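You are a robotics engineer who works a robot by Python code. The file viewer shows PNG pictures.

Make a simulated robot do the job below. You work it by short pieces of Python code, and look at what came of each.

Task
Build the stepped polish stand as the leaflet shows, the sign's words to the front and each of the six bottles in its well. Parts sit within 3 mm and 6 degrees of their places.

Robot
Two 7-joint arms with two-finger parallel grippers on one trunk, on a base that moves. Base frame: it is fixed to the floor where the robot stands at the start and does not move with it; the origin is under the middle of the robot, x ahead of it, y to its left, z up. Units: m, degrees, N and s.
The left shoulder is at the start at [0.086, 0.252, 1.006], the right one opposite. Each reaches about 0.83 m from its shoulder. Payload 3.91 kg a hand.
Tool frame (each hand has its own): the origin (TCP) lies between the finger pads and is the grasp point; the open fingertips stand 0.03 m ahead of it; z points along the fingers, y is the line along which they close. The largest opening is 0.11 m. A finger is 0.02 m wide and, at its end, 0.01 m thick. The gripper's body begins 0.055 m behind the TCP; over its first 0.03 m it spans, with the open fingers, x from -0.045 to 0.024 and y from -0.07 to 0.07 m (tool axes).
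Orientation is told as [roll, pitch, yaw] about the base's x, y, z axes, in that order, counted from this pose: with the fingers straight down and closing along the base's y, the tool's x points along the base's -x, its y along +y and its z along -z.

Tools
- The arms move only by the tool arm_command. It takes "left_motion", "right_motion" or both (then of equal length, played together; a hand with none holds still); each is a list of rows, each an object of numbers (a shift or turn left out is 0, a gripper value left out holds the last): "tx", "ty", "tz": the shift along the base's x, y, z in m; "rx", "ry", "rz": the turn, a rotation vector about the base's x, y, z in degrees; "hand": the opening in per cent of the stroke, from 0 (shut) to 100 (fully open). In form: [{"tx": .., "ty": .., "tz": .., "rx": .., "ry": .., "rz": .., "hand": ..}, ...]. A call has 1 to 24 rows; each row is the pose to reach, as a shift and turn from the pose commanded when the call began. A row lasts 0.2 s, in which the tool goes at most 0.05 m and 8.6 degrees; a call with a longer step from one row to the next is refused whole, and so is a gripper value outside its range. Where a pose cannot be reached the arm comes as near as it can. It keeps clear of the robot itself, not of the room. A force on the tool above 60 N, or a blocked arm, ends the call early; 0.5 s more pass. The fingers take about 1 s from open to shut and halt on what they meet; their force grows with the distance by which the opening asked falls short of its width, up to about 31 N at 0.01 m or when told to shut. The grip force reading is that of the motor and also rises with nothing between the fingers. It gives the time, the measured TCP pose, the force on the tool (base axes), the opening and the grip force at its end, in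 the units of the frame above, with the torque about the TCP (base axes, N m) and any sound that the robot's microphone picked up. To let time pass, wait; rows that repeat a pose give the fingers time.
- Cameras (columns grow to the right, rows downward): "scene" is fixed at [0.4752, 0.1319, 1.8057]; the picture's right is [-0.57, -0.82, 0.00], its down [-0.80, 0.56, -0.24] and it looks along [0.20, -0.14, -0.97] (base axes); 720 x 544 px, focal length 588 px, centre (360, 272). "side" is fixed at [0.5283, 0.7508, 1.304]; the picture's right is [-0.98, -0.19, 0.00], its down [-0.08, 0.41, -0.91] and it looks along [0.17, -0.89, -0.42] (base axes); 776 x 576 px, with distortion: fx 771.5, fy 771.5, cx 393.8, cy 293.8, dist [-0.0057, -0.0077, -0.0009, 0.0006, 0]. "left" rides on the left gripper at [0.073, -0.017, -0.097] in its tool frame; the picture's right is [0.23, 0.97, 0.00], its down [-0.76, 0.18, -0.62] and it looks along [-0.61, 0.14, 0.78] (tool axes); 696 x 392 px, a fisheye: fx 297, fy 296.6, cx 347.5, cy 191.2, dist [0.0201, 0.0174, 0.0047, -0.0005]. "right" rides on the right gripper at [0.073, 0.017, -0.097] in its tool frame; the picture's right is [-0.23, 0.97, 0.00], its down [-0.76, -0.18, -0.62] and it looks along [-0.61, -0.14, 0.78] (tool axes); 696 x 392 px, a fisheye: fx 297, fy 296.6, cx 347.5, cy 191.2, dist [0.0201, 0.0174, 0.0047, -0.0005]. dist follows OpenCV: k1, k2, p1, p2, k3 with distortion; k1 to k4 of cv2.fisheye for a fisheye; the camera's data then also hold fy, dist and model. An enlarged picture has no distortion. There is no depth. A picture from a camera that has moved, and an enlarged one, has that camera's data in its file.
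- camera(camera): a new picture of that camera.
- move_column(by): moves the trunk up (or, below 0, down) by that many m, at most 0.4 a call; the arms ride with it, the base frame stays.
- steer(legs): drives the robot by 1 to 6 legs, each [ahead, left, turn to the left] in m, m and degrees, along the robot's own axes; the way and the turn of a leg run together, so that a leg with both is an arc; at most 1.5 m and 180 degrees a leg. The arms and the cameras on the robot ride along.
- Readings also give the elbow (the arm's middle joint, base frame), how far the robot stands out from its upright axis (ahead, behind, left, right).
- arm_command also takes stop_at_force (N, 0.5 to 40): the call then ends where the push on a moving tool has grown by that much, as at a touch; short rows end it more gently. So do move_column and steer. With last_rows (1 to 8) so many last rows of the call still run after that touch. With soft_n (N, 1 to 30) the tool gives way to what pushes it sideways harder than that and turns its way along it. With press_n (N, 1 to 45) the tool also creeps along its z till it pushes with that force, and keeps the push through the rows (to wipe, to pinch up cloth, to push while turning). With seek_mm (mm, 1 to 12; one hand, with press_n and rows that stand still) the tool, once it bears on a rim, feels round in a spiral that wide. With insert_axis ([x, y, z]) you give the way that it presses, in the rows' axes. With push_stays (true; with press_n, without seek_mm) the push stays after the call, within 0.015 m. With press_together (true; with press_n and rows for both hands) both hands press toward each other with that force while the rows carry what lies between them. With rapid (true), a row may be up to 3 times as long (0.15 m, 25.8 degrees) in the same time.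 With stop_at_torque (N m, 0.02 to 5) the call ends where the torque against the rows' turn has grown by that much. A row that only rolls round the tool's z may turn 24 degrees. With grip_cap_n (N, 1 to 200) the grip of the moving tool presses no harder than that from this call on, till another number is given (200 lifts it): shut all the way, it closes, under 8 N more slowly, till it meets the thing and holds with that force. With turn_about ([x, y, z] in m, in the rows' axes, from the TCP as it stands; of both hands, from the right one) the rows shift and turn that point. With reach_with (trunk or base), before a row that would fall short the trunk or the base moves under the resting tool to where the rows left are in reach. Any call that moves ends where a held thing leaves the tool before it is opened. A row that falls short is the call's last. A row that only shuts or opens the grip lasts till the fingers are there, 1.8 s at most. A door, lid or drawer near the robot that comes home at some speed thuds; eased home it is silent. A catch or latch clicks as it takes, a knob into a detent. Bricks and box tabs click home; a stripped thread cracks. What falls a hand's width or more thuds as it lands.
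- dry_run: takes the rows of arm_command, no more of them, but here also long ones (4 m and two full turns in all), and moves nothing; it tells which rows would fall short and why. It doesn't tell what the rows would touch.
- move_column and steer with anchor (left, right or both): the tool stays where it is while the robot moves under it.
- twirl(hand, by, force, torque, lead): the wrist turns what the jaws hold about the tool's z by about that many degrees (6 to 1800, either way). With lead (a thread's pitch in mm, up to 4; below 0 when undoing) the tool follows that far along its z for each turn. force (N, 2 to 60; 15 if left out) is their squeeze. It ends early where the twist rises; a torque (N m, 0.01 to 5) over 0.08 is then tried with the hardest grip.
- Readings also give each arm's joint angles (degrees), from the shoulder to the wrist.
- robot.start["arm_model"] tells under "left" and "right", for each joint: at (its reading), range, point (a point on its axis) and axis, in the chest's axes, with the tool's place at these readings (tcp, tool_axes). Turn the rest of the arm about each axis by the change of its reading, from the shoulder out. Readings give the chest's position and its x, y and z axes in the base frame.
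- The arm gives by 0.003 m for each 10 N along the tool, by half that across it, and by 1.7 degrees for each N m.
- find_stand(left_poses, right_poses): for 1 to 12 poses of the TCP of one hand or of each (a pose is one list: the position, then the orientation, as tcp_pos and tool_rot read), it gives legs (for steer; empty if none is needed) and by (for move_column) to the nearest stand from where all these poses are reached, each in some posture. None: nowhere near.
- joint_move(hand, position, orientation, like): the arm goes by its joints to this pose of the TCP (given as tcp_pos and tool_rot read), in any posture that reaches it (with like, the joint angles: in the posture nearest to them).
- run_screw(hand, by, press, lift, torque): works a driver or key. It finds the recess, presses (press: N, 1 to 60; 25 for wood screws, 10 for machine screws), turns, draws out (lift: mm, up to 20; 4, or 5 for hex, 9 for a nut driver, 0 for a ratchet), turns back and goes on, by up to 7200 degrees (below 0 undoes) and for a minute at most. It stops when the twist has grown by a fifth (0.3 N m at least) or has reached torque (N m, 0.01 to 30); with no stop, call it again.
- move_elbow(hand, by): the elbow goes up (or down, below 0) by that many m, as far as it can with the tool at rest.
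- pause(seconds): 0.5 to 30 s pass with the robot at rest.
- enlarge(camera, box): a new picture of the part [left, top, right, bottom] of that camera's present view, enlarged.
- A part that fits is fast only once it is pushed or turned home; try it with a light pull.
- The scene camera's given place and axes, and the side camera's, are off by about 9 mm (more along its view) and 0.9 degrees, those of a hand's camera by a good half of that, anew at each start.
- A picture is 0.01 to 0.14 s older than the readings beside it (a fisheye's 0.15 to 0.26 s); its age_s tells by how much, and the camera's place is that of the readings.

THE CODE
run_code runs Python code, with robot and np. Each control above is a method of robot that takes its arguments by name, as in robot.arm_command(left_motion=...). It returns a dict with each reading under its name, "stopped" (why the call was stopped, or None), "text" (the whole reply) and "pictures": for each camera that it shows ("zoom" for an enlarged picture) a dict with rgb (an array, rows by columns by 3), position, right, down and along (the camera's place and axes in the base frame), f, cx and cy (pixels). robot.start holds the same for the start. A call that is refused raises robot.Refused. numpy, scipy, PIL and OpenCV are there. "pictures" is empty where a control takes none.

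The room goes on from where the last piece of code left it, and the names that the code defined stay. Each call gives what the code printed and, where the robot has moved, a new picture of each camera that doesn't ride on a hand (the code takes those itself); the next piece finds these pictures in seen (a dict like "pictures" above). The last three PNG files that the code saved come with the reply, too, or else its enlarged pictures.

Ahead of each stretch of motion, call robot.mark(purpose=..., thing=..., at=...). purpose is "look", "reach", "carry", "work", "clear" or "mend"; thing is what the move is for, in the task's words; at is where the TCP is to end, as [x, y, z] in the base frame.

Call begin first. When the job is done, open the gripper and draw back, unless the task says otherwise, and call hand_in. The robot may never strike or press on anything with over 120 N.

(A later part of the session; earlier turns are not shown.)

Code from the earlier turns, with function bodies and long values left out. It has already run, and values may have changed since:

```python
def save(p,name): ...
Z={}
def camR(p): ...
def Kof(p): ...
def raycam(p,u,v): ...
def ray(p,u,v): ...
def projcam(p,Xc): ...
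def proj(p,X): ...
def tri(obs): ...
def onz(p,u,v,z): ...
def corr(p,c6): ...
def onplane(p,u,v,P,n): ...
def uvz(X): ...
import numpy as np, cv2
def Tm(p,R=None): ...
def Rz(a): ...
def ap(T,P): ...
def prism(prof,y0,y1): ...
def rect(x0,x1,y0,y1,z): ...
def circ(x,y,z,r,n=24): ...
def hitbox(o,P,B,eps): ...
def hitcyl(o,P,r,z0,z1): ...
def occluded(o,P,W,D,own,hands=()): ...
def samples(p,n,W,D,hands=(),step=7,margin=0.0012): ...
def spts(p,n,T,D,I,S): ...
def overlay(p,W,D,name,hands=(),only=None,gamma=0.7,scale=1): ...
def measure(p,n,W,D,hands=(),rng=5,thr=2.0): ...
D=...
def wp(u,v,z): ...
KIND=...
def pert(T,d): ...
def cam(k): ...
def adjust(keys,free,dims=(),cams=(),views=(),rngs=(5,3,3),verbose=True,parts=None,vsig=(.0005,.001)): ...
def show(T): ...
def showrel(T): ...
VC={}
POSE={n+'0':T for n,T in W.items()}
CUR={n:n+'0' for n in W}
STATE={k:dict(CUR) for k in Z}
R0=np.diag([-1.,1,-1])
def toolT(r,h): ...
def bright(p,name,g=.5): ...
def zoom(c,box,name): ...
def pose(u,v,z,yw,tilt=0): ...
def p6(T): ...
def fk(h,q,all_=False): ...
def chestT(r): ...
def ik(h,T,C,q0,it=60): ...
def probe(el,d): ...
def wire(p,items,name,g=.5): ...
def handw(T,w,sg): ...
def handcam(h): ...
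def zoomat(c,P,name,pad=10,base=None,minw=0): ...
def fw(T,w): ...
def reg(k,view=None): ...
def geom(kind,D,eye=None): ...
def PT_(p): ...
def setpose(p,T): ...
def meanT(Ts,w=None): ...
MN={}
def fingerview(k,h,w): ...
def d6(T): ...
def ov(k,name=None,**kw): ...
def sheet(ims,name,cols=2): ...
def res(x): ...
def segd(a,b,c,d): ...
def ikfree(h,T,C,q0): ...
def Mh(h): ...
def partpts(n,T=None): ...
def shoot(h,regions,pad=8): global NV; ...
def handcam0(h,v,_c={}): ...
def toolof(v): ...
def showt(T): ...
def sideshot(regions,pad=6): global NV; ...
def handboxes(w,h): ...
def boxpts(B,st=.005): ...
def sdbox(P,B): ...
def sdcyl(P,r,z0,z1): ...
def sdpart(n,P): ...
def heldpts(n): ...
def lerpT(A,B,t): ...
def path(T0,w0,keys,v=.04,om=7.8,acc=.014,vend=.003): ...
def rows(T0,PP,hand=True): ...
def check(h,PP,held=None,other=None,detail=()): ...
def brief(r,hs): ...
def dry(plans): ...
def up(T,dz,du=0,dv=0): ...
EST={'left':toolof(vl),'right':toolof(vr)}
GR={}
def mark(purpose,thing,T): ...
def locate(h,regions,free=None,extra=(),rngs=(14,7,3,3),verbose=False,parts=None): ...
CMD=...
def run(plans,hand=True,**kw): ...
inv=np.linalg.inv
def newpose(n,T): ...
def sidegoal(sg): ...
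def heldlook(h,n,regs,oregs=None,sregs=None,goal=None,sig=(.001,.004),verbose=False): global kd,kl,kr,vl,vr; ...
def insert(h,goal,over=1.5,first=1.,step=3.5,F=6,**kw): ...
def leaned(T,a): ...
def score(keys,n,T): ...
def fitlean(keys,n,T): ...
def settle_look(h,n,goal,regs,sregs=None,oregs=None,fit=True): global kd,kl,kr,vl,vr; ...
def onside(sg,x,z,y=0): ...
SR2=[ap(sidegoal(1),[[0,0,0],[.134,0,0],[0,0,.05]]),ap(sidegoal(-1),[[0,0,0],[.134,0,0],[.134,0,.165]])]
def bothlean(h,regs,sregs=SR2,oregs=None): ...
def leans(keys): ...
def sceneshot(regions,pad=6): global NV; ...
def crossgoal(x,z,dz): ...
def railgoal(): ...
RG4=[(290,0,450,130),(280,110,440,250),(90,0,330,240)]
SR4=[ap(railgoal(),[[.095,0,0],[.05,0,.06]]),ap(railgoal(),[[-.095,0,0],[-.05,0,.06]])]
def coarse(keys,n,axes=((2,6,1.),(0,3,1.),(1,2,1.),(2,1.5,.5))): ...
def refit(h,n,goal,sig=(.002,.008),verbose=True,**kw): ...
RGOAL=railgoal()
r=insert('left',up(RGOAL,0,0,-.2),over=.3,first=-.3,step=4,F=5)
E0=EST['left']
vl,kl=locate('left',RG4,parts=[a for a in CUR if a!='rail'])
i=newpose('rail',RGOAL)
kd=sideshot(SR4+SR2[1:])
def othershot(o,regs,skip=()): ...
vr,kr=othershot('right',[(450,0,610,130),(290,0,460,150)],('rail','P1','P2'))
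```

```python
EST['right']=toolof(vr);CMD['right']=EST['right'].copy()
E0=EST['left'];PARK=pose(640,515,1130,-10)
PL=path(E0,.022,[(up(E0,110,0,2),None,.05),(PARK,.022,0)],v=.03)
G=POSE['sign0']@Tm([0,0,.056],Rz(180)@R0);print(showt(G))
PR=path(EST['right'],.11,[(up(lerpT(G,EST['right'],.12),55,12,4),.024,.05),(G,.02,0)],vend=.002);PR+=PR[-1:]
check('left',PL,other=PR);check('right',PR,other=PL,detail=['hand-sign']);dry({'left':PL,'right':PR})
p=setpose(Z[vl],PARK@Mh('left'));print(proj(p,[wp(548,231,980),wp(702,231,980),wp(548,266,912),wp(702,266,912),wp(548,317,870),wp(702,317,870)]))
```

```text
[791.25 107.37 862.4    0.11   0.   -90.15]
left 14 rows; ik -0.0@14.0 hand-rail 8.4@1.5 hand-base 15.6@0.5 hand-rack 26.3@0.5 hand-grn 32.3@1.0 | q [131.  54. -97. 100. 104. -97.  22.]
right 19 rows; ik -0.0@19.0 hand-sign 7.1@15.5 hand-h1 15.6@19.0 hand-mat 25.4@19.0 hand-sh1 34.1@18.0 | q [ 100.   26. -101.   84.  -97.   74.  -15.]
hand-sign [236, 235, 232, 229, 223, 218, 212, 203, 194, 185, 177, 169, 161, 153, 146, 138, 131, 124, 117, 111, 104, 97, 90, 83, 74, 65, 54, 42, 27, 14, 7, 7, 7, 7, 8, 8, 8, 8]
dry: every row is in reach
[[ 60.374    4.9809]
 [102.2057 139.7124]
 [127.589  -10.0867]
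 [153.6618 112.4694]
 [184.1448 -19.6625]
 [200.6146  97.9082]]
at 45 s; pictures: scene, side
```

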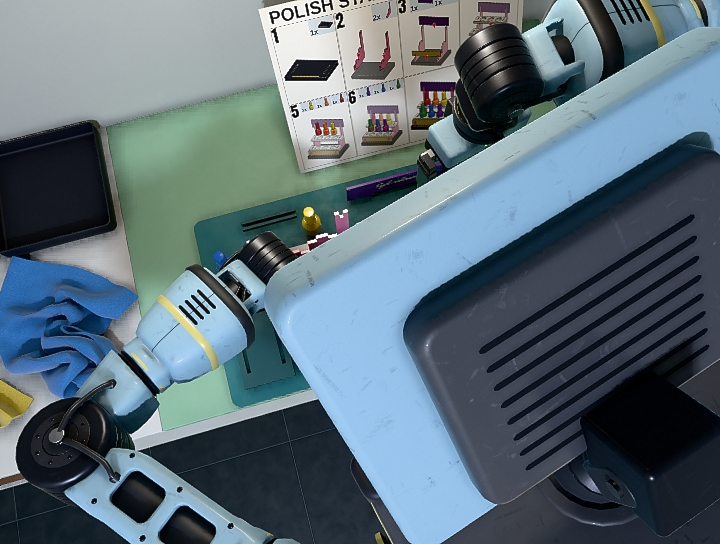

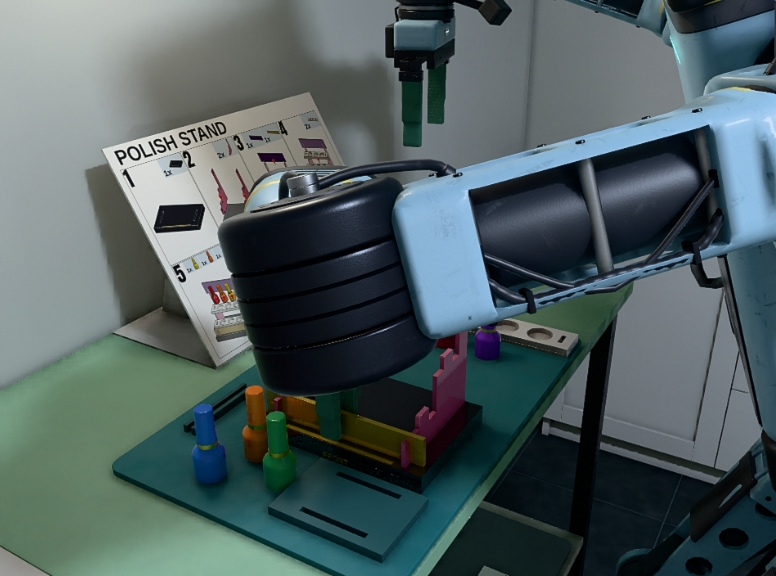

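```python
PARK=pose(620,515,1130,-25)
p=setpose(Z[vl],PARK@Mh('left'));print(proj(p,[wp(548,231,980),wp(702,231,980),wp(548,266,912),wp(702,266,912),wp(548,317,870),wp(702,317,870)]).round())
PL=path(E0,.022,[(up(E0,110,0,2),None,.05),(PARK,.022,0)],v=.03)
PR=path(EST['right'],.11,[(up(G,75),.026,.04),(G,.022,0)],vend=.002);PR+=PR[-1:]
check('left',PL,other=PR);check('right',PR,other=PL,detail=['hand-sign'])
mark('reach','sign',G)
run({'left':PL,'right':PR})
v_,k_=locate('left',['P1 P2 base'],verbose=True);kL=k_
vl,kl=locate('right',[(250,0,400,240),(30,30,290,270)],verbose=True)
print('tool in part',showrel(inv(POSE['sign0'])@EST['right']@Tm([0,0,0],R0@Rz(180))))
SRP=[ap(sidegoal(s),[[0,0,0],[.134,0,0],[.134,0,.165]]) for s in(1,-1)]
kd=sideshot(SRP);leans(kd+kL)
sheet([ov(k) for k in kl],'a.png');ov(kL[0],'b.png')
```

```text
[[ 80.  94.]
 [147. 201.]
 [135.  63.]
 [187. 165.]
 [183.  40.]
 [227. 142.]]
left 14 rows; ik -0.0@14.0 hand-rail 8.4@1.5 hand-base 15.6@0.5 hand-rack 26.3@0.5 hand-grn 32.3@1.0 | q [131.  57. -97. 104. 104. -98.   8.]
right 20 rows; ik -0.0@20.0 hand-sign 8.5@18.5 hand-h1 15.6@20.0 hand-mat 25.4@20.0 hand-sh1 33.2@19.0 | q [ 100.   26. -101.   84.  -97.   74.  -15.]
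hand-sign [236, 235, 232, 229, 225, 220, 214, 205, 197, 189, 181, 173, 166, 158, 151, 144, 138, 131, 124, 118, 112, 106, 99, 93, 87, 81, 74, 66, 56, 45, 30, 15, 9, 9, 9, 9, 9, 9, 9, 9]
  left [ 617.32  514.72 1131.7    -0.2     0.2   -25.  ] F [-0.4  0.3  0.2] Tq [0.03, -0.03, 0.01] w 0.0213 g 0.1 q [ 124.   57.  -86.  104.  101. -103.    9.] elb [ 352.4  659.  1244.6]
  right [790.51 107.26 862.6    0.1    0.   -89.9 ] F [-0.4  0.1  0.2] Tq [0.01, 0.0, 0.0] w 0.0212 g 0.0 q [ 102.   25. -104.   84.  -96.   72.  -15.] elb [ 687.8 -167.9 1150.2]
  t 49.0 stopped: None chest [0.2941, 0.006, 1.2048] ["left joints allow a turn about the tool's z of: [180.0, -160.0]", "right joints allow a turn about the tool's z of: [190.0, -150.0]"]
  cmd [ 618.88  514.71 1130.37    0.03   -0.05  -25.15]
  cmd [791.25 107.37 862.4    0.11   0.   -90.15]
l44a base:210/0.19 P1:144/0.34 P2:141/0.17 sign:52/0.19 rail:137/0.09 sh1:134/0.10 sh2:131/0.06 red:32/0.49 pur:35/0.67 yel:26/0.15 ora:13/0.13 grn:7/0.47
l44 seen [ 619.3   515.84 1130.88   -0.14    0.3   -24.91] aimed [ 620.  515. 1130.   -0.    0.  -25.] sd [0.19 0.3  0.25 0.03 0.03 0.03]
r45a sign:70/0.49 sh1:71/0.31
r45b base:42/0.50 P2:39/0.24 sign:110/0.29 sh1:157/0.21 sh2:31/0.60 red:23/0.32 pur:22/0.29
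r45 seen [792.26 107.47 862.6    0.15  -0.06 -90.05] aimed [791.25 107.37 862.4    0.11   0.   -90.15] sd [0.09 0.2  0.14 0.05 0.04 0.04]
tool in part [ 0.11 -1.01 56.19 -0.04  0.06  0.09]
P1 [ 0.3  -0.2   0.3   0.06  0.01  0.11] P2 [-0.46 -0.06  0.1  -0.03 -0.09  0.07]
at 49 s; pictures: scene, side, a.png, b.png
```

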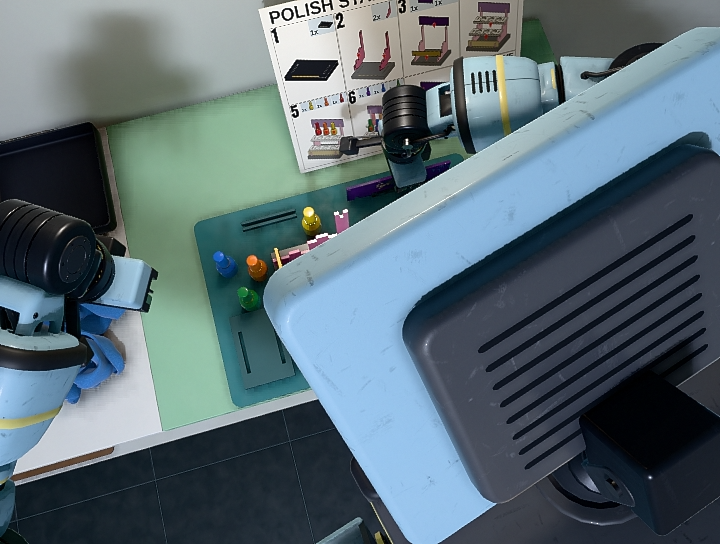

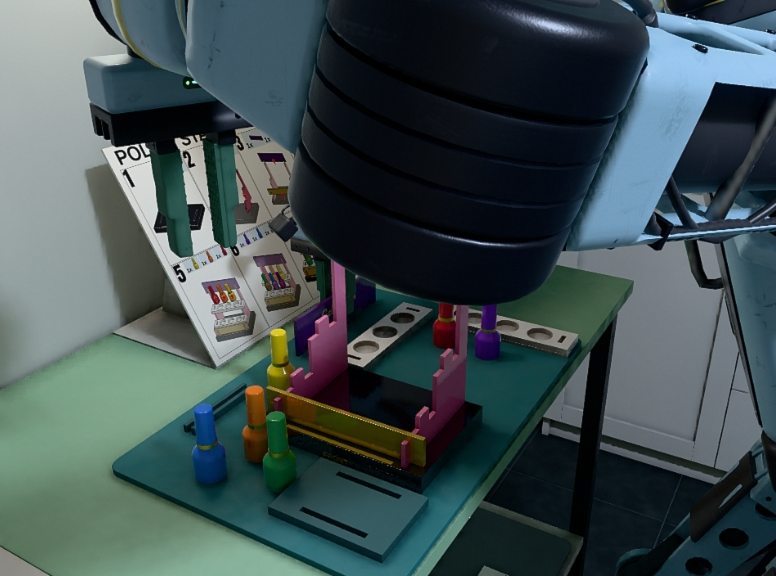

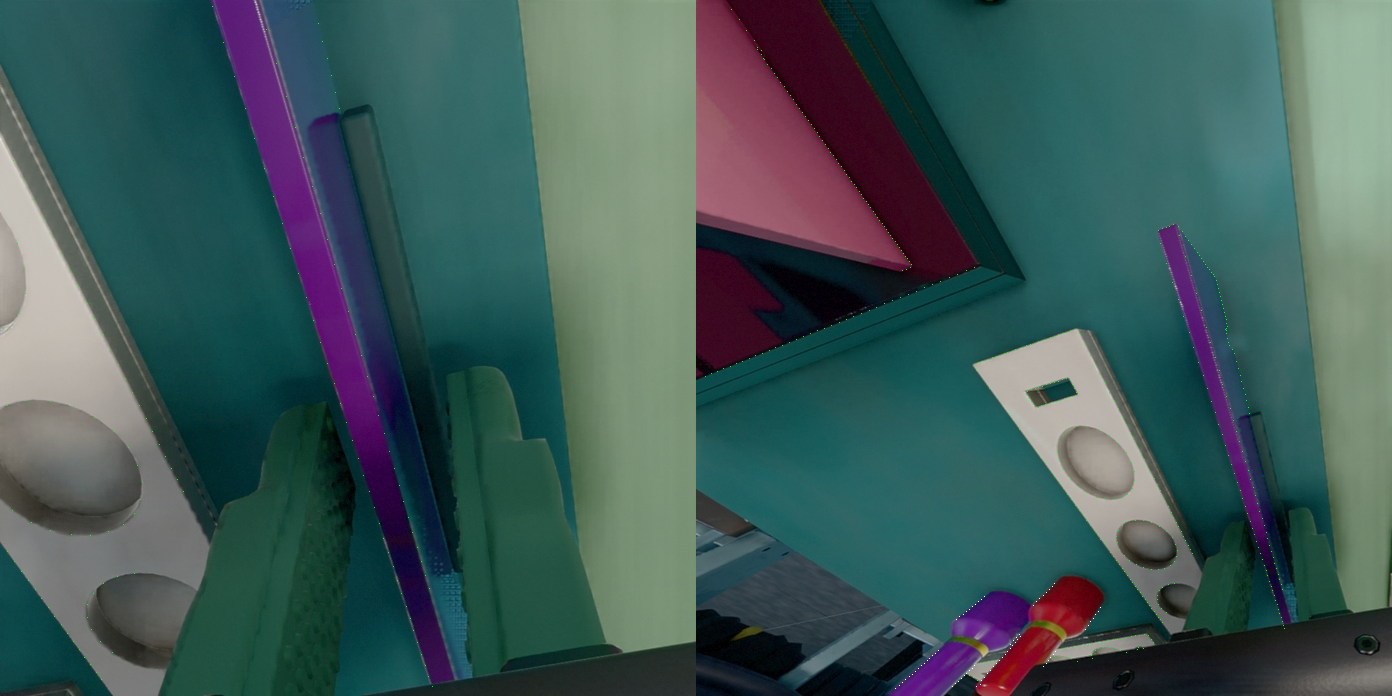

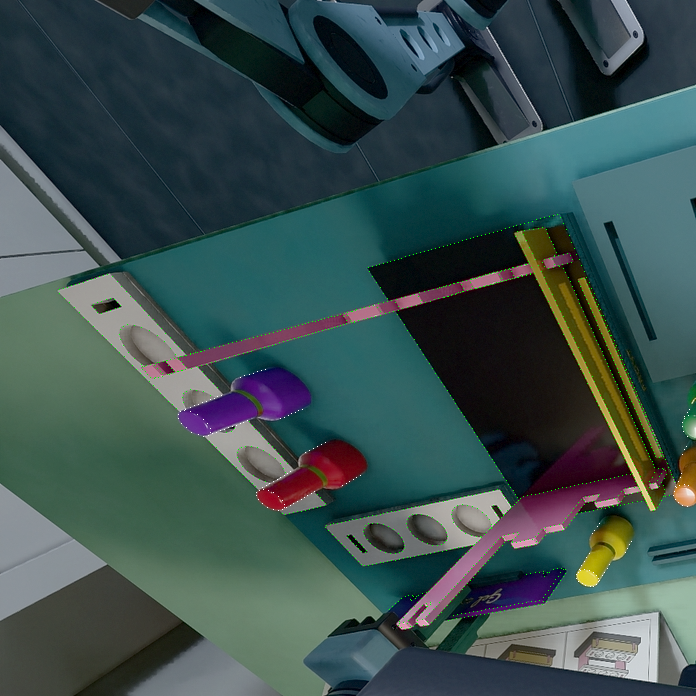

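```python
E1=up(EST['right'],0,-.8)
run({'right':[(E1,.014),(E1,0.)]})
i=newpose('sign',POSE['sign0'])
vl,kl=locate('right',[(250,0,400,240),(30,30,290,270)],free={i:[.001,.001,.0003,.02,.003,.01]})
GR['right']=inv(EST['right'])@POSE[i];print('tool in part',showrel(inv(POSE[i])@EST['right']@Tm([0,0,0],R0@Rz(180))),'moved',showrel(inv(POSE['sign0'])@POSE[i]))
def signgoal(): return crossgoal((D['f0']+D['f1'])/2,D['zf'],-D['signN']+.3)
E0=EST['right'];Tg=signgoal()@inv(GR['right']);print(showt(Tg))
a=lerpT(E0,Tg,.85);a[:3,3]=Tg[:3,3]+wp(12,-62,52)
PP=path(E0,0,[(up(E0,50),None,.03),(a,None,.04),(up(Tg,50),None,.012),(up(Tg,33),None,0)],vend=.002);PP+=PP[-1:]*2
check('right',PP,'sign',detail=['held-P1','held-P2','held-leaflet']);dry({'right':PP})
```

```text
right [788.29 109.01 862.4    0.1    0.   -89.9 ] F [1.  0.6 0.8] Tq [0.01, 0.02, -0.02] w 0.0042 g 31.4 q [ 102.   25. -104.   84.  -96.   72.  -15.] elb [ 687.8 -167.9 1150.2]
  t 50.0 stopped: None chest [0.2942, 0.0059, 1.2048] ["right joints allow a turn about the tool's z of: [190.0, -150.0]"]
  cmd [790.45 107.37 862.4    0.11   0.   -90.15]
r47 seen [791.63 108.37 861.78   0.11  -0.11 -90.01] aimed [791.46 107.47 862.6    0.15  -0.06 -90.05] sd [0.2  0.24 0.2  0.06 0.07 0.06]
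tool in part [ 0.96 -0.23 55.3  -0.07  0.1   0.18] moved [ 0.03 -0.07  0.08  0.08  0.01 -0.05]
[ 625.86  231.69 1020.04    0.07   -0.1  -179.68]
right 19 rows; held-h1 -4.6@1.0 ik -0.0@19.0 held-mat 2.3@0.5 held-P1 5.7@19.0 held-P2 5.7@19.0 hand-h1 17.8@0.5 hand-mat 27.6@0.5 | q [125.   8. -98. 100. -76.  82. 104.]
held-P1 [240, 240, 240, 240, 239, 238, 236, 232, 227, 222, 215, 207, 199, 190, 180, 170, 159, 148, 137, 126, 115, 104, 92, 81, 68, 56, 41, 29, 22, 19, 13, 8, 7, 6, 6, 6, 6, 6]
held-P2 [87, 87, 87, 87, 86, 85, 83, 81, 79, 76, 72, 69, 65, 61, 57, 54, 50, 46, 43, 40, 38, 35, 33, 32, 30, 29, 25, 24, 21, 19, 13, 8, 7, 6, 6, 6, 6, 6]
dry: every row is in reach
at 50 s; pictures: scene, side, 296_zoom.png, 298_zoom.png
```

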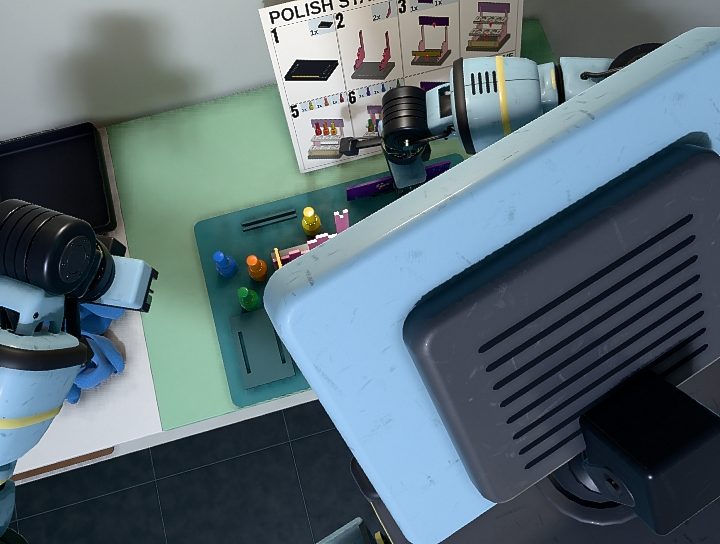

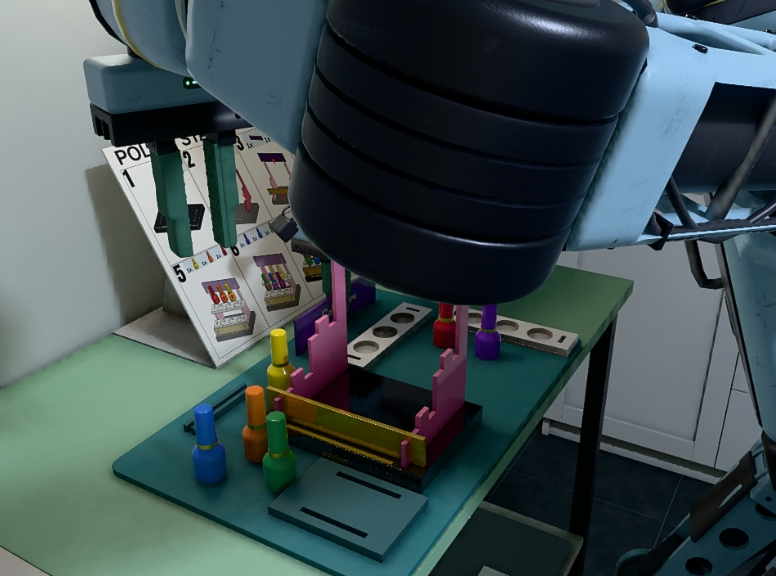

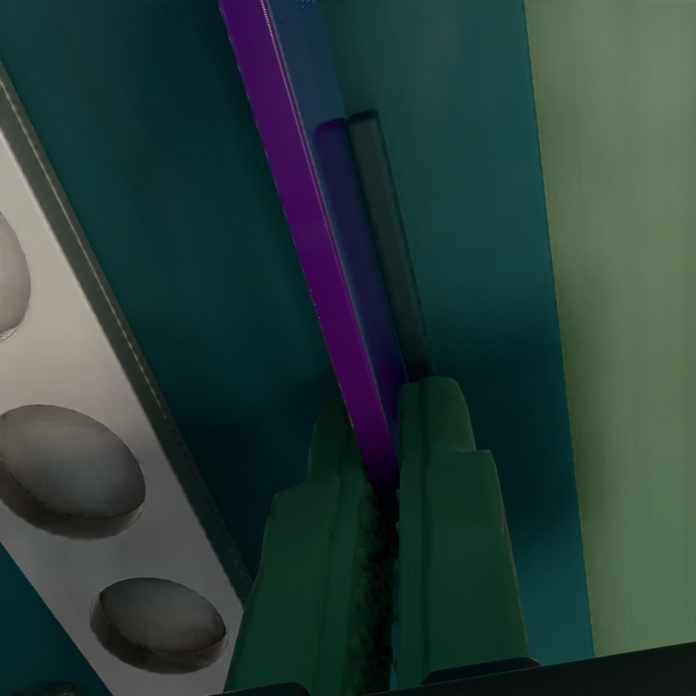

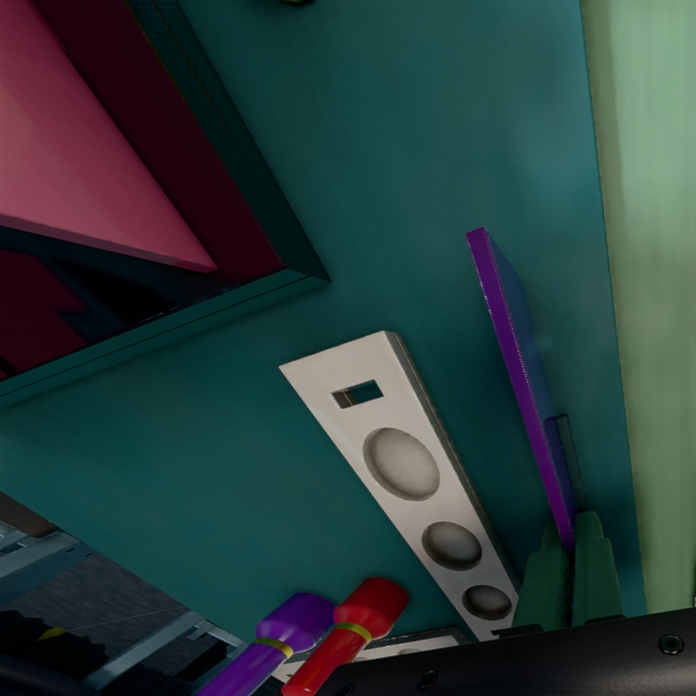

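```python
mark('carry','sign',Tg)
run({'right':PP})
SG=signgoal()
LRS=[ap(SG,[[x,0,z] for x in(-.1,-.05) for z in(0,.07)]),ap(SG,[[x,0,z] for x in(.1,.05) for z in(0,.07)]),'P1 P2 base']
RRS=[(250,0,400,240),(100,0,330,200)]
def heldlook2(h,n,regs,oregs,sregs,goalf,verbose=False,lean=True,axes=((2,3,1.),(0,2,1.),(1,2,.5))):
    global vl,kl,kr,kd,vr
    o='right' if h=='left' else 'left'
    i=newpose(n,EST[h]@GR[h]);fr={i:[.0015]*3+[.006]*3};sk=[n]
    if lean:
        for a in('P1','P2'): fr[newpose(a,POSE[CUR[a]])]=[.0003,.0002,.0002,.01,.001,.002]
    vl,kl=locate(h,regs,parts=[a for a in CUR if a not in sk],rngs=(12,6,3));POSE[i]=EST[h]@GR[h]
    vr,kr=othershot(o,oregs,sk);kd=sideshot(sregs) if sregs else []
    coarse(kl+kr+kd,n,axes)
    sd=adjust(kl+kr+kd,fr,views=[vl,vr],rngs=(6,4,3,3),vsig=(.002,.003),verbose=verbose)
    EST[h]=toolof(vl);G0=GR[h];GR[h]=inv(EST[h])@POSE[i]
    print('tool',showt(EST[h]),'slip',showrel(inv(G0)@GR[h]),'sd',np.round(sd['p',i],2))
    print('P1',showrel(inv(sidegoal(-1))@POSE[CUR['P1']]),'P2',showrel(inv(sidegoal(1))@POSE[CUR['P2']]))
    print('part in goal',showrel(inv(goalf())@POSE[i]))
heldlook2('right','sign',RRS,LRS,None,signgoal,verbose=True)
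sheet([ov(k) for k in kl],'a.png');sheet([ov(k) for k in kr[:2]],'b.png')
```

```text
right [ 624.22  229.66 1053.7     0.      0.   -179.7 ] F [ 0.2 -0.6 -0.3] Tq [-0.03, -0.02, -0.01] w 0.0042 g 31.1 q [121.   9. -94. 101. -79.  85. 105.] elb [ 679.6  -73.3 1262.2]
  t 53.9 stopped: None chest [0.2942, 0.0066, 1.2053] ['left_mean force: [-0.02, -0.07, -0.25]', 'right_mean force: [-0.09, 0.16, -0.47]', "right joints allow a turn about the tool's z of: [70.0, -270.0]"]
  cmd [ 624.68  230.69 1053.66    0.08    0.01 -179.82]
r48 seen [ 627.18  230.47 1053.19    0.15   -0.04 -179.72] aimed [ 625.86  231.69 1053.04    0.07   -0.1  -179.68] sd [0.2  0.18 0.12 0.03 0.03 0.03]
r48a base:85/0.17 P1:69/0.21 P2:73/0.53 sign:64/0.28 rail:176/0.12
r48b base:67/0.15 P1:42/0.24 P2:120/0.40 sign:75/0.29 rail:185/0.15 ora:34/0.57 blu:38/0.64 grn:32/0.52
l49a base:140/0.28 P1:98/0.29 P2:25/0.20 sign:77/0.19 rail:91/0.11 sh1:9/0.23 sh2:79/0.15 red:13/0.73 pur:17/0.45 ora:17/0.67 grn:20/0.76
l49b P2:197/0.26 sign:71/0.34 sh1:219/0.16 sh2:16/0.09 red:16/0.17
l49c base:210/0.24 P1:142/0.31 P2:139/0.22 sign:145/0.33 rail:136/0.08 sh1:132/0.16 sh2:100/0.12 red:19/0.76 pur:23/0.52 yel:26/0.17 ora:13/0.08 grn:8/0.41
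tool [ 627.18  230.49 1053.17    0.15   -0.05 -179.72] slip [-0.17 -0.09 -0.35 -0.15 -0.1   0.21] sd [0.15 0.17 0.18 0.08 0.06 0.06]
P1 [ 0.29 -0.29  0.29 -0.03  0.    0.07] P2 [-0.43 -0.26  0.01 -0.05 -0.09  0.13]
part in goal [ 1.16 -1.35 32.83 -0.22 -0.15  0.19]
at 54 s; pictures: scene, side, a.png, b.png
```

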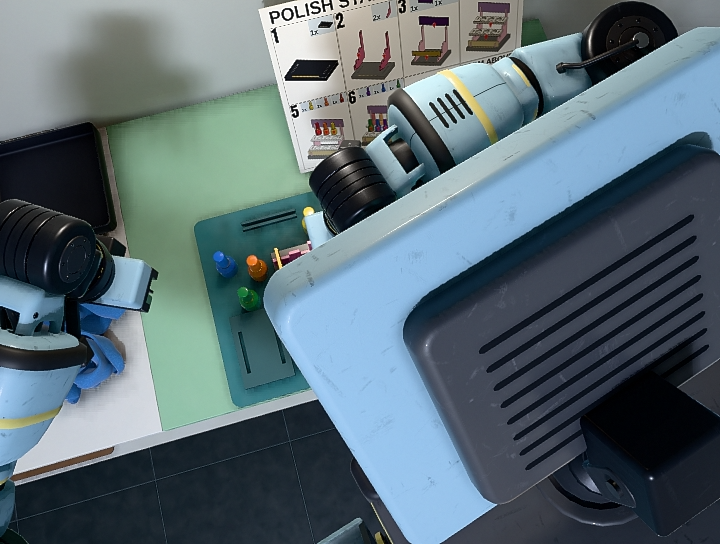

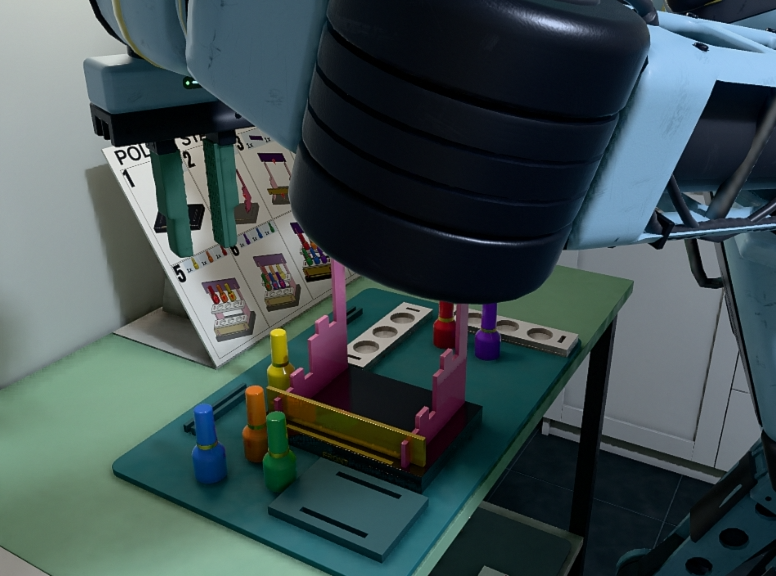

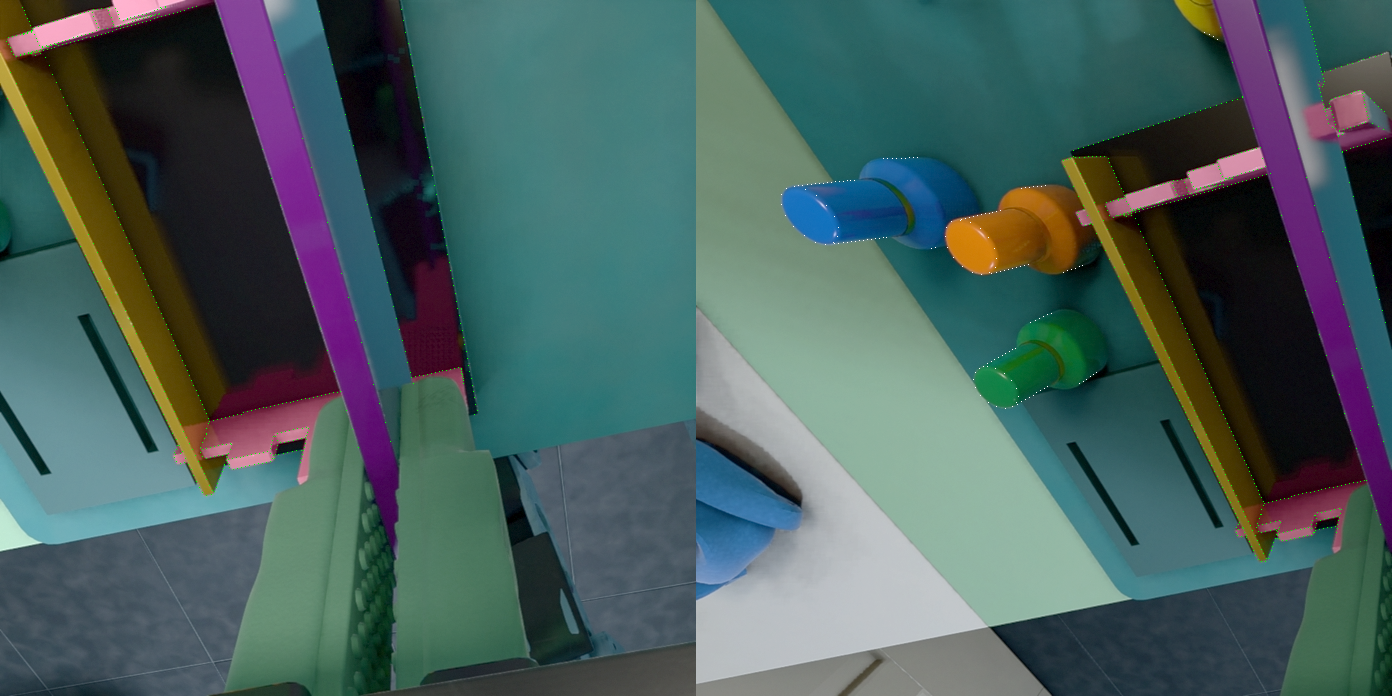

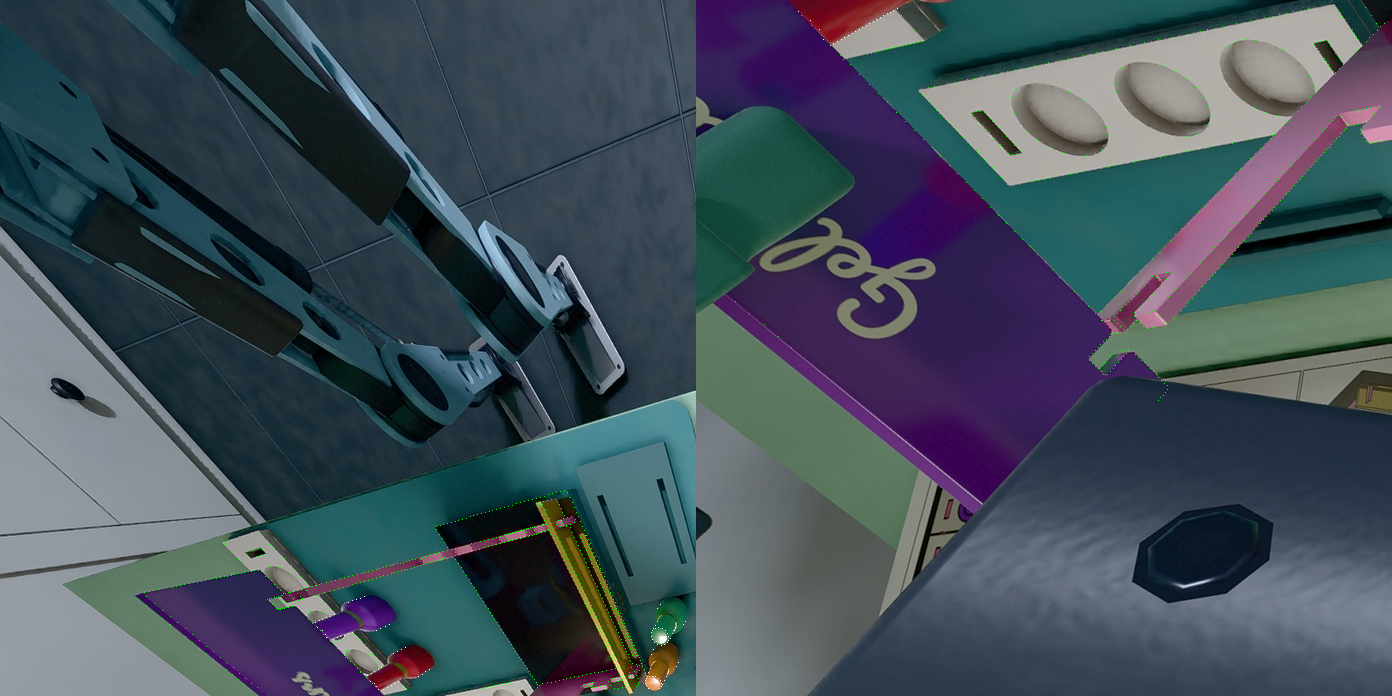

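```python
def lower(h,goal,zs,F=4,hold=2):
    Tg=goal@inv(GR[h]);PP=[(up(Tg,z),0) for z in zs];PP+=PP[-1:]*hold
    r=run({h:PP},hand=False,stop_at_force=F);print('  seat z',round(Tg[2,3]*1e3,1));return r
r=lower('right',signgoal(),[31,28.5,25,22.5,21.5])
LRS=[(62,70,135,125),LRS[1],'P1 P2 base'];RRS=[(230,0,420,30),(100,0,400,200)]
heldlook2('right','sign',RRS,LRS,None,signgoal)
sheet([ov(k) for k in kl],'a.png');sheet([ov(k) for k in kr[:2]],'b.png')
```

```text
right [ 622.31  231.42 1042.1    -0.1     0.   -179.7 ] F [ 0.1 -0.1 -0.6] Tq [-0.01, -0.02, -0.01] w 0.0042 g 30.8 q [120.   9. -95. 101. -80.  84. 106.] elb [ 679.4  -73.7 1258.4]
  t 55.5 stopped: None chest [0.2942, 0.0065, 1.2053] ['left_mean force: [-0.03, -0.31, 0.19]', 'right_mean force: [0.19, 0.19, -0.73]', "right joints allow a turn about the tool's z of: [90.0, -270.0]"]
  cmd [ 623.66  231.82 1042.33   -0.14   -0.14  179.99]
  seat z 1020.3
r50 seen [ 625.36  231.97 1042.16    0.28   -0.06 -179.66] aimed [ 626.16  231.62 1041.84   -0.07   -0.2  -179.91] sd [0.1  0.1  0.09 0.01 0.02 0.02]
tool [ 625.31  231.9  1042.14    0.26   -0.05 -179.66] slip [ 0.07 -0.03  0.14 -0.   -0.03  0.01] sd [0.11 0.13 0.15 0.06 0.05 0.05]
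P1 [ 0.42 -0.23  0.33 -0.01  0.01  0.09] P2 [-0.49 -0.31 -0.05 -0.07 -0.04  0.12]
part in goal [-0.65  0.01 22.   -0.34 -0.18  0.25]
at 56 s; pictures: scene, side, a.png, b.png
```

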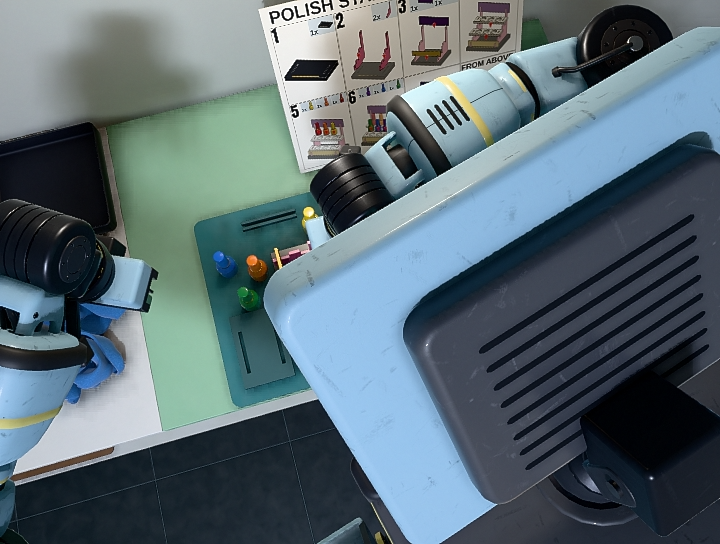

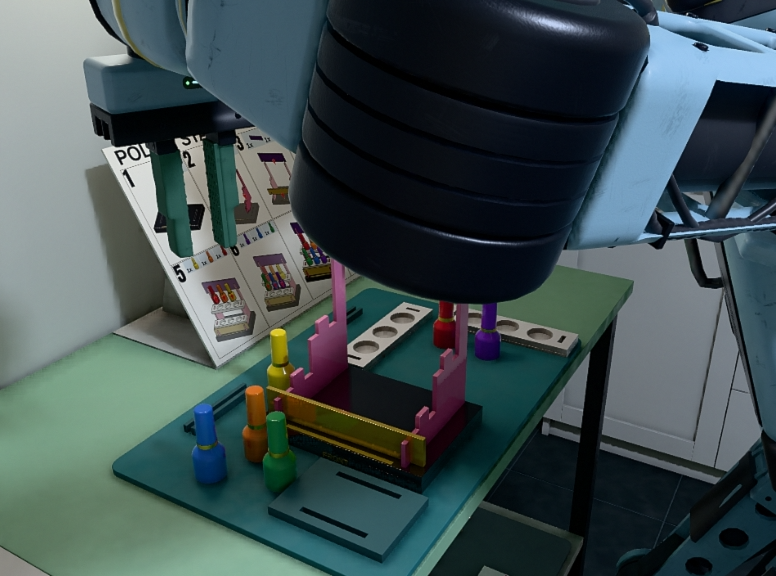

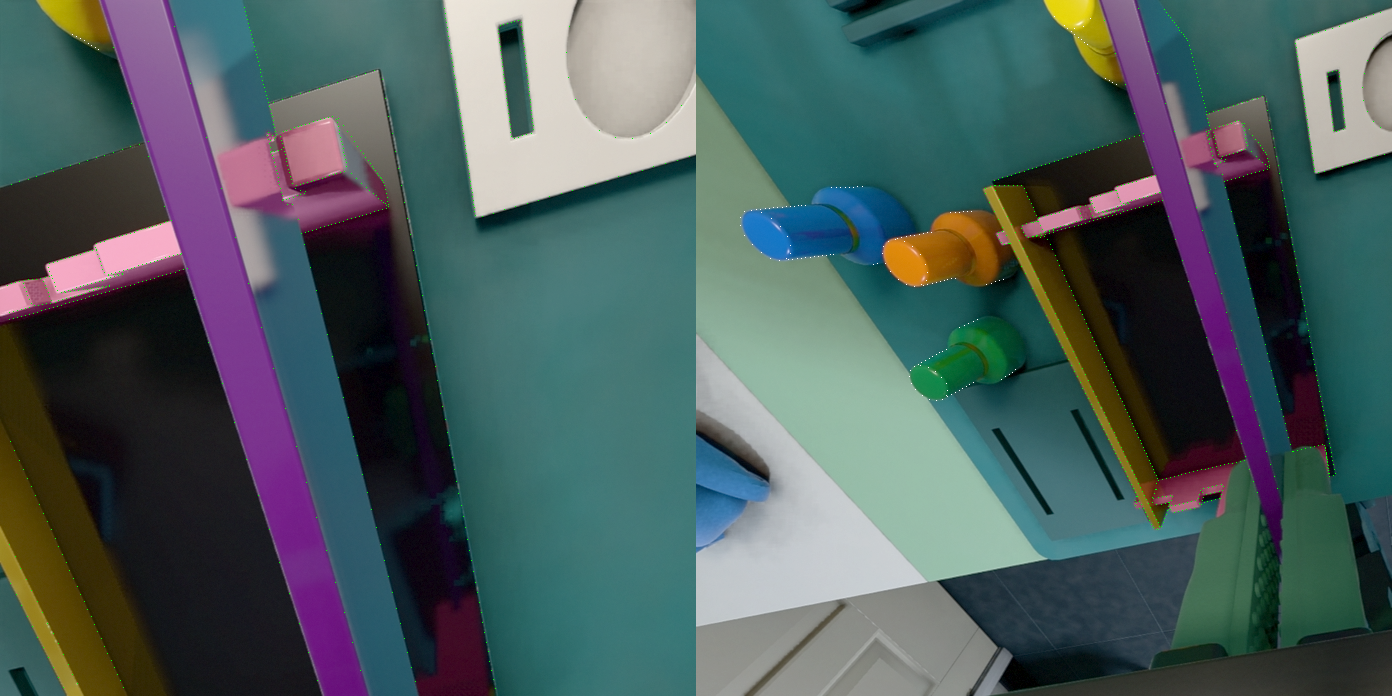

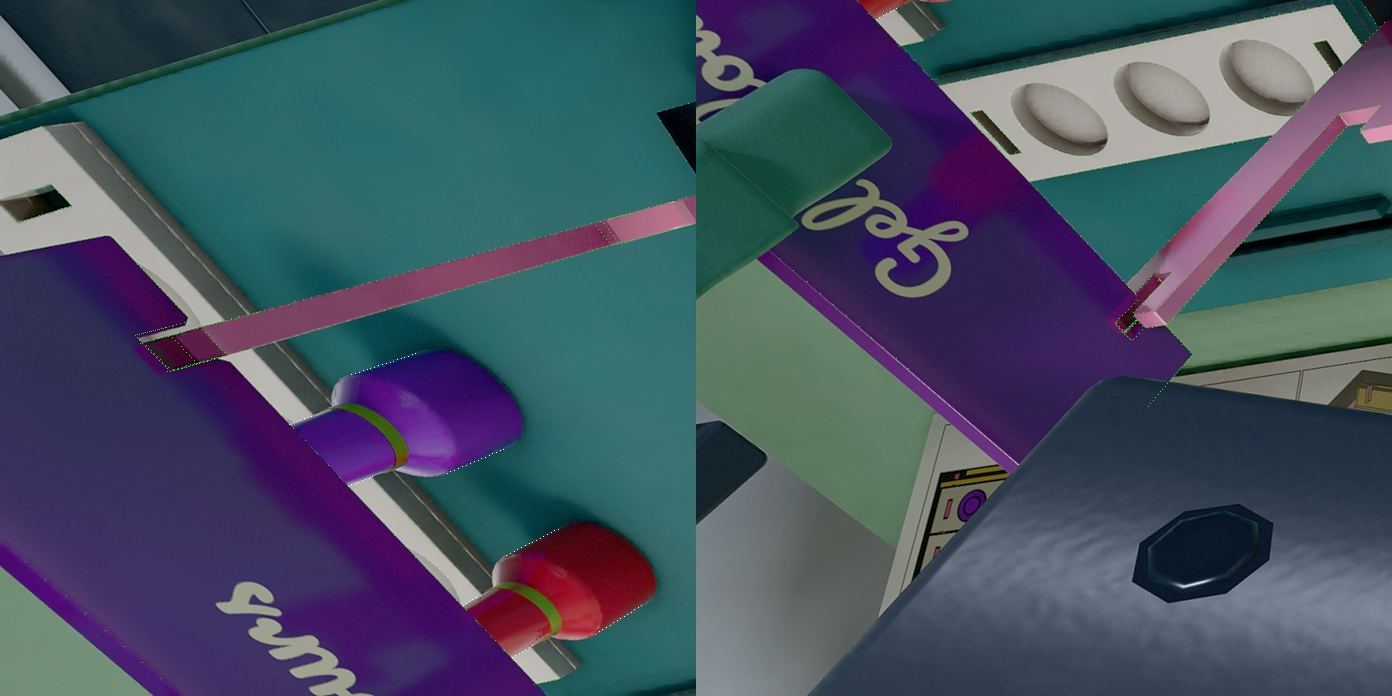

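```python
def sink(h,dz,du=0,dv=0,F=4,step=4,hold=2):
    E=EST[h];zs=[1.]+list(np.linspace(3,dz-1,int(np.ceil((dz-4)/step))+1))+[dz]
    PP=[(up(E,-z,du,dv),0) for z in zs];PP+=PP[-1:]*hold
    r=run({h:PP},hand=False,stop_at_force=F)
    if r['stopped']:
        EST[h]=up(E,0,du,dv);EST[h][2,3]=r[h+'_tcp_pos'][2];CMD[h][2,3]=EST[h][2,3]
    return r
r=sink('right',22.2,.45,0)
heldlook2('right','sign',RRS,LRS,None,signgoal)
sheet([ov(k) for k in kr[:2]],'b.png')
```

```text
right [ 622.09  231.45 1019.4    -0.1    -0.1  -179.7 ] F [-0.4 -0.7 -0.3] Tq [0.03, 0.03, -0.01] w 0.0042 g 31.2 q [118.   8. -97. 101. -82.  83. 106.] elb [ 681.3  -69.3 1246.7]
  t 57.7 stopped: None chest [0.2942, 0.0065, 1.2053] ['left_mean force: [-0.22, 0.01, 0.12]', 'right_mean force: [0.24, 0.06, 0.13]', "right joints allow a turn about the tool's z of: [90.0, -270.0]"]
  cmd [ 624.11  231.82 1020.13   -0.14   -0.14  179.99]
r52 seen [ 625.89  231.49 1020.3     0.06   -0.45 -179.65] aimed [ 625.76  231.9  1019.94    0.26   -0.05 -179.66] sd [0.06 0.08 0.08 0.01 0.01 0.02]
tool [ 624.86  231.77 1020.2     0.13   -0.16 -179.68] slip [ 0.06 -0.01  0.01 -0.01  0.03 -0.01] sd [0.12 0.12 0.16 0.05 0.05 0.05]
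P1 [ 0.2  -0.23  0.22  0.17 -0.    0.08] P2 [-0.58 -0.31  0.12  0.24 -0.08  0.12]
part in goal [-0.5  -0.2  -0.02 -0.21 -0.04  0.23]
at 58 s; pictures: scene, side, b.png
```

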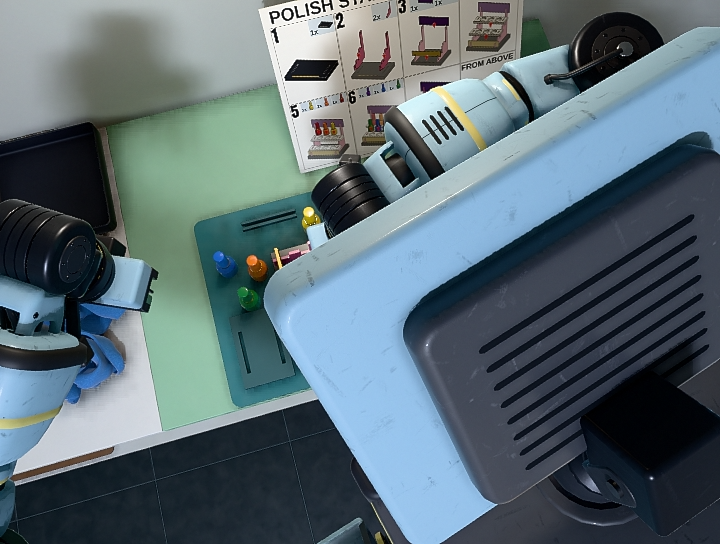

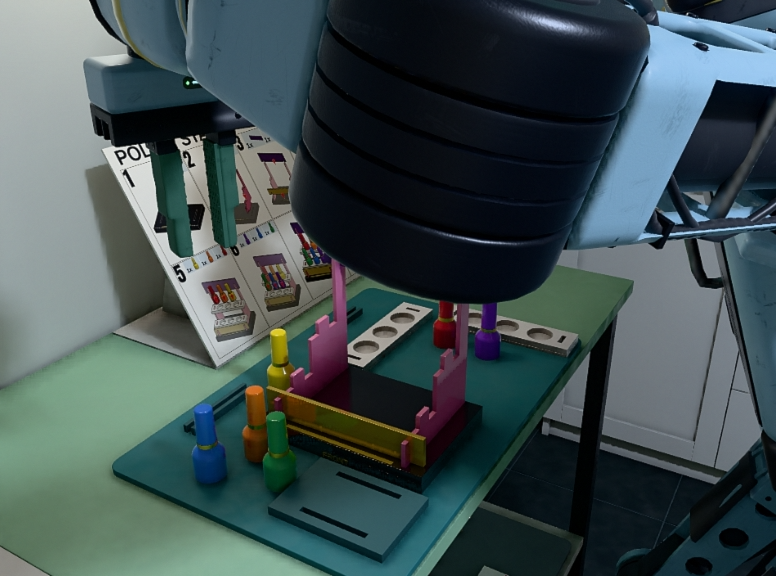

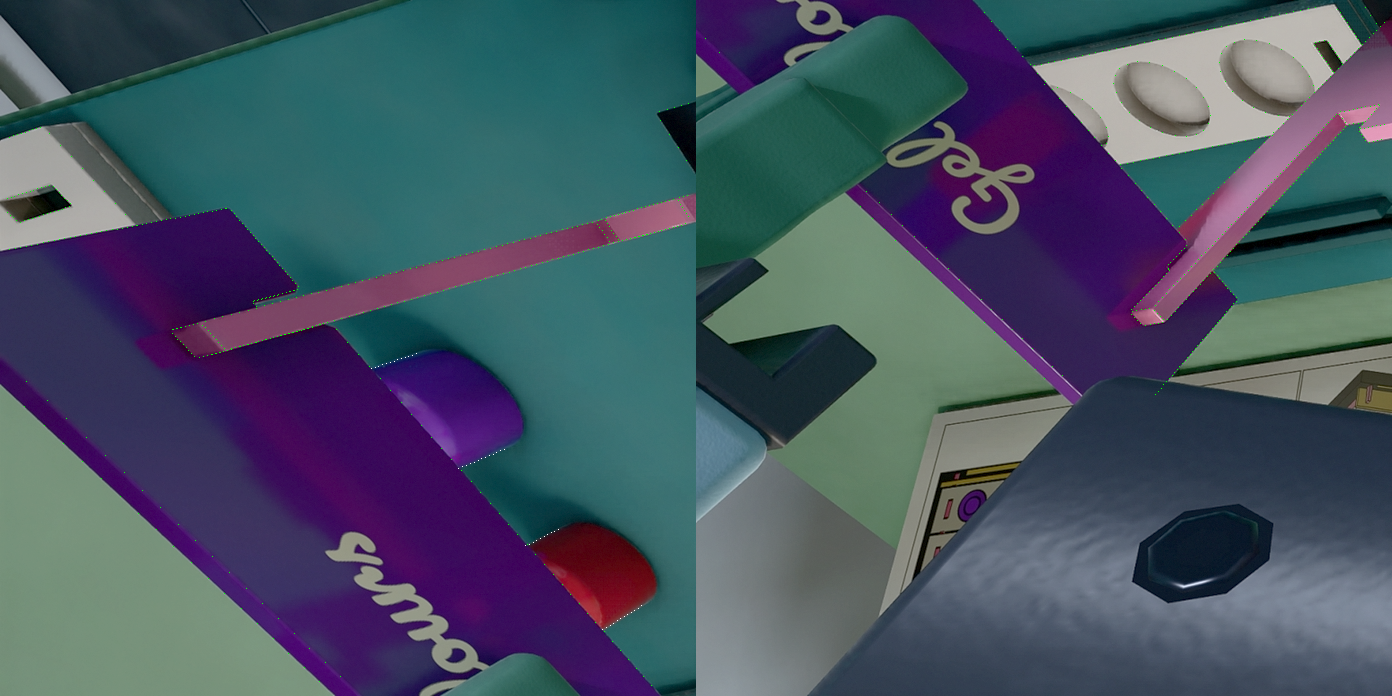

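```python
E0=EST['right']
mark('clear','sign',up(E0,50))
run({'right':[(E0,.0034),(E0,.0068),(E0,.03)]})
def standcheck(keys,names=('sign',),verbose=False):
    fr={}
    for n in('P1','P2')+tuple(names):
        i=newpose(n,POSE[CUR[n]]);fr[i]=[.0003,.0003,.0002,.02,.001,.002] if KIND[n]=='side' else [.003,.001,.001,.02,.005,.005] if KIND[n]!='bottle' else [.002,.002,.001,.02,.02,1e-5]
        for k in keys: STATE[k][n]=i
    adjust(keys,fr,rngs=(8,4,3),verbose=verbose)
    B=inv(POSE[CUR['base']])
    print('P1',showrel(inv(sidegoal(-1))@POSE[CUR['P1']]),'P2',showrel(inv(sidegoal(1))@POSE[CUR['P2']]))
    for n in names: print(' ',n,'in base',showrel(B@POSE[CUR[n]]))
vr,kr=othershot('left',LRS);standcheck(kr,verbose=True)
G=POSE['sh20']@Tm([0,0,.0231],Rz(-90)@R0);print(showt(G))
a=lerpT(E0,G,.3);a[:3,3]=wp(612,150,1060)
PP=path(E0,.03,[(up(E0,62),None,.022),(a,.06,.05),(up(G,95,0,-3),.0837,.05),(up(G,3),.0837,0)],vend=.002);PP+=PP[-1:]*2
check('right',PP,detail=['hand-sign','hand-sh2','hand-pur']);dry({'right':PP})
```

```text
right [ 622.06  231.54 1018.9     0.1    -0.1   180.  ] F [-0.1  0.4 -0.4] Tq [0.02, -0.01, -0.02] w 0.0301 g 0.1 q [118.   8. -97. 101. -83.  83. 107.] elb [ 681.3  -69.3 1246.7]
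  t 58.7 stopped: None chest [0.2942, 0.0065, 1.2053] ['left_mean force: [0.13, -0.14, -0.46]', 'right_mean force: [-0.31, -0.13, 0.01]', "right joints allow a turn about the tool's z of: [90.0, -270.0]"]
  cmd [ 624.11  231.82 1020.13   -0.14   -0.14  179.99]
l54a P1:185/0.48 sign:150/0.18
l54b P2:163/0.16 sign:99/0.20
l54c P1:131/0.38 P2:123/0.24 sign:180/0.18
P1 [ 0.1  -0.49  0.21  0.08 -0.02  0.09] P2 [-0.46 -0.38  0.18  0.16 -0.08  0.13]
  sign in base [ -0.98 -56.88 137.94  -0.36  -0.15   0.6 ]
[582.    11.52 840.96  -0.     0.   -89.6 ]
right 21 rows; ik -0.0@21.0 hand-sh2 3.7@19.0 hand-mat 7.0@21.0 hand-sign 11.9@2.0 | q [  91.   45. -106.  132. -120.   78.   16.]
hand-sign [12, 12, 12, 12, 16, 29, 28, 28, 25, 24, 27, 32, 39, 47, 54, 62, 70, 79, 89, 97, 98, 96, 95, 95, 96, 99, 102, 106, 111, 117, 118, 119, 119, 118, 118, 118, 118, 118, 118, 118, 118, 118]
hand-sh2 [244, 247, 253, 260, 270, 280, 273, 265, 256, 247, 238, 230, 221, 213, 204, 196, 188, 179, 171, 163, 155, 147, 140, 132, 125, 118, 108, 99, 83, 66, 50, 33, 22, 10, 6, 6, 5, 4, 4, 4, 4, 4]
hand-pur [163, 165, 172, 178, 188, 198, 190, 184, 175, 168, 160, 153, 146, 140, 133, 126, 119, 112, 105, 96, 88, 80, 73, 66, 59, 55, 51, 51, 51, 57, 58, 55, 52, 43, 39, 36, 36, 35, 35, 35, 35, 35]
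dry: every row is in reach
at 59 s; pictures: scene, side, 336_zoom.png, 338_zoom.png, 339_zoom.png
```

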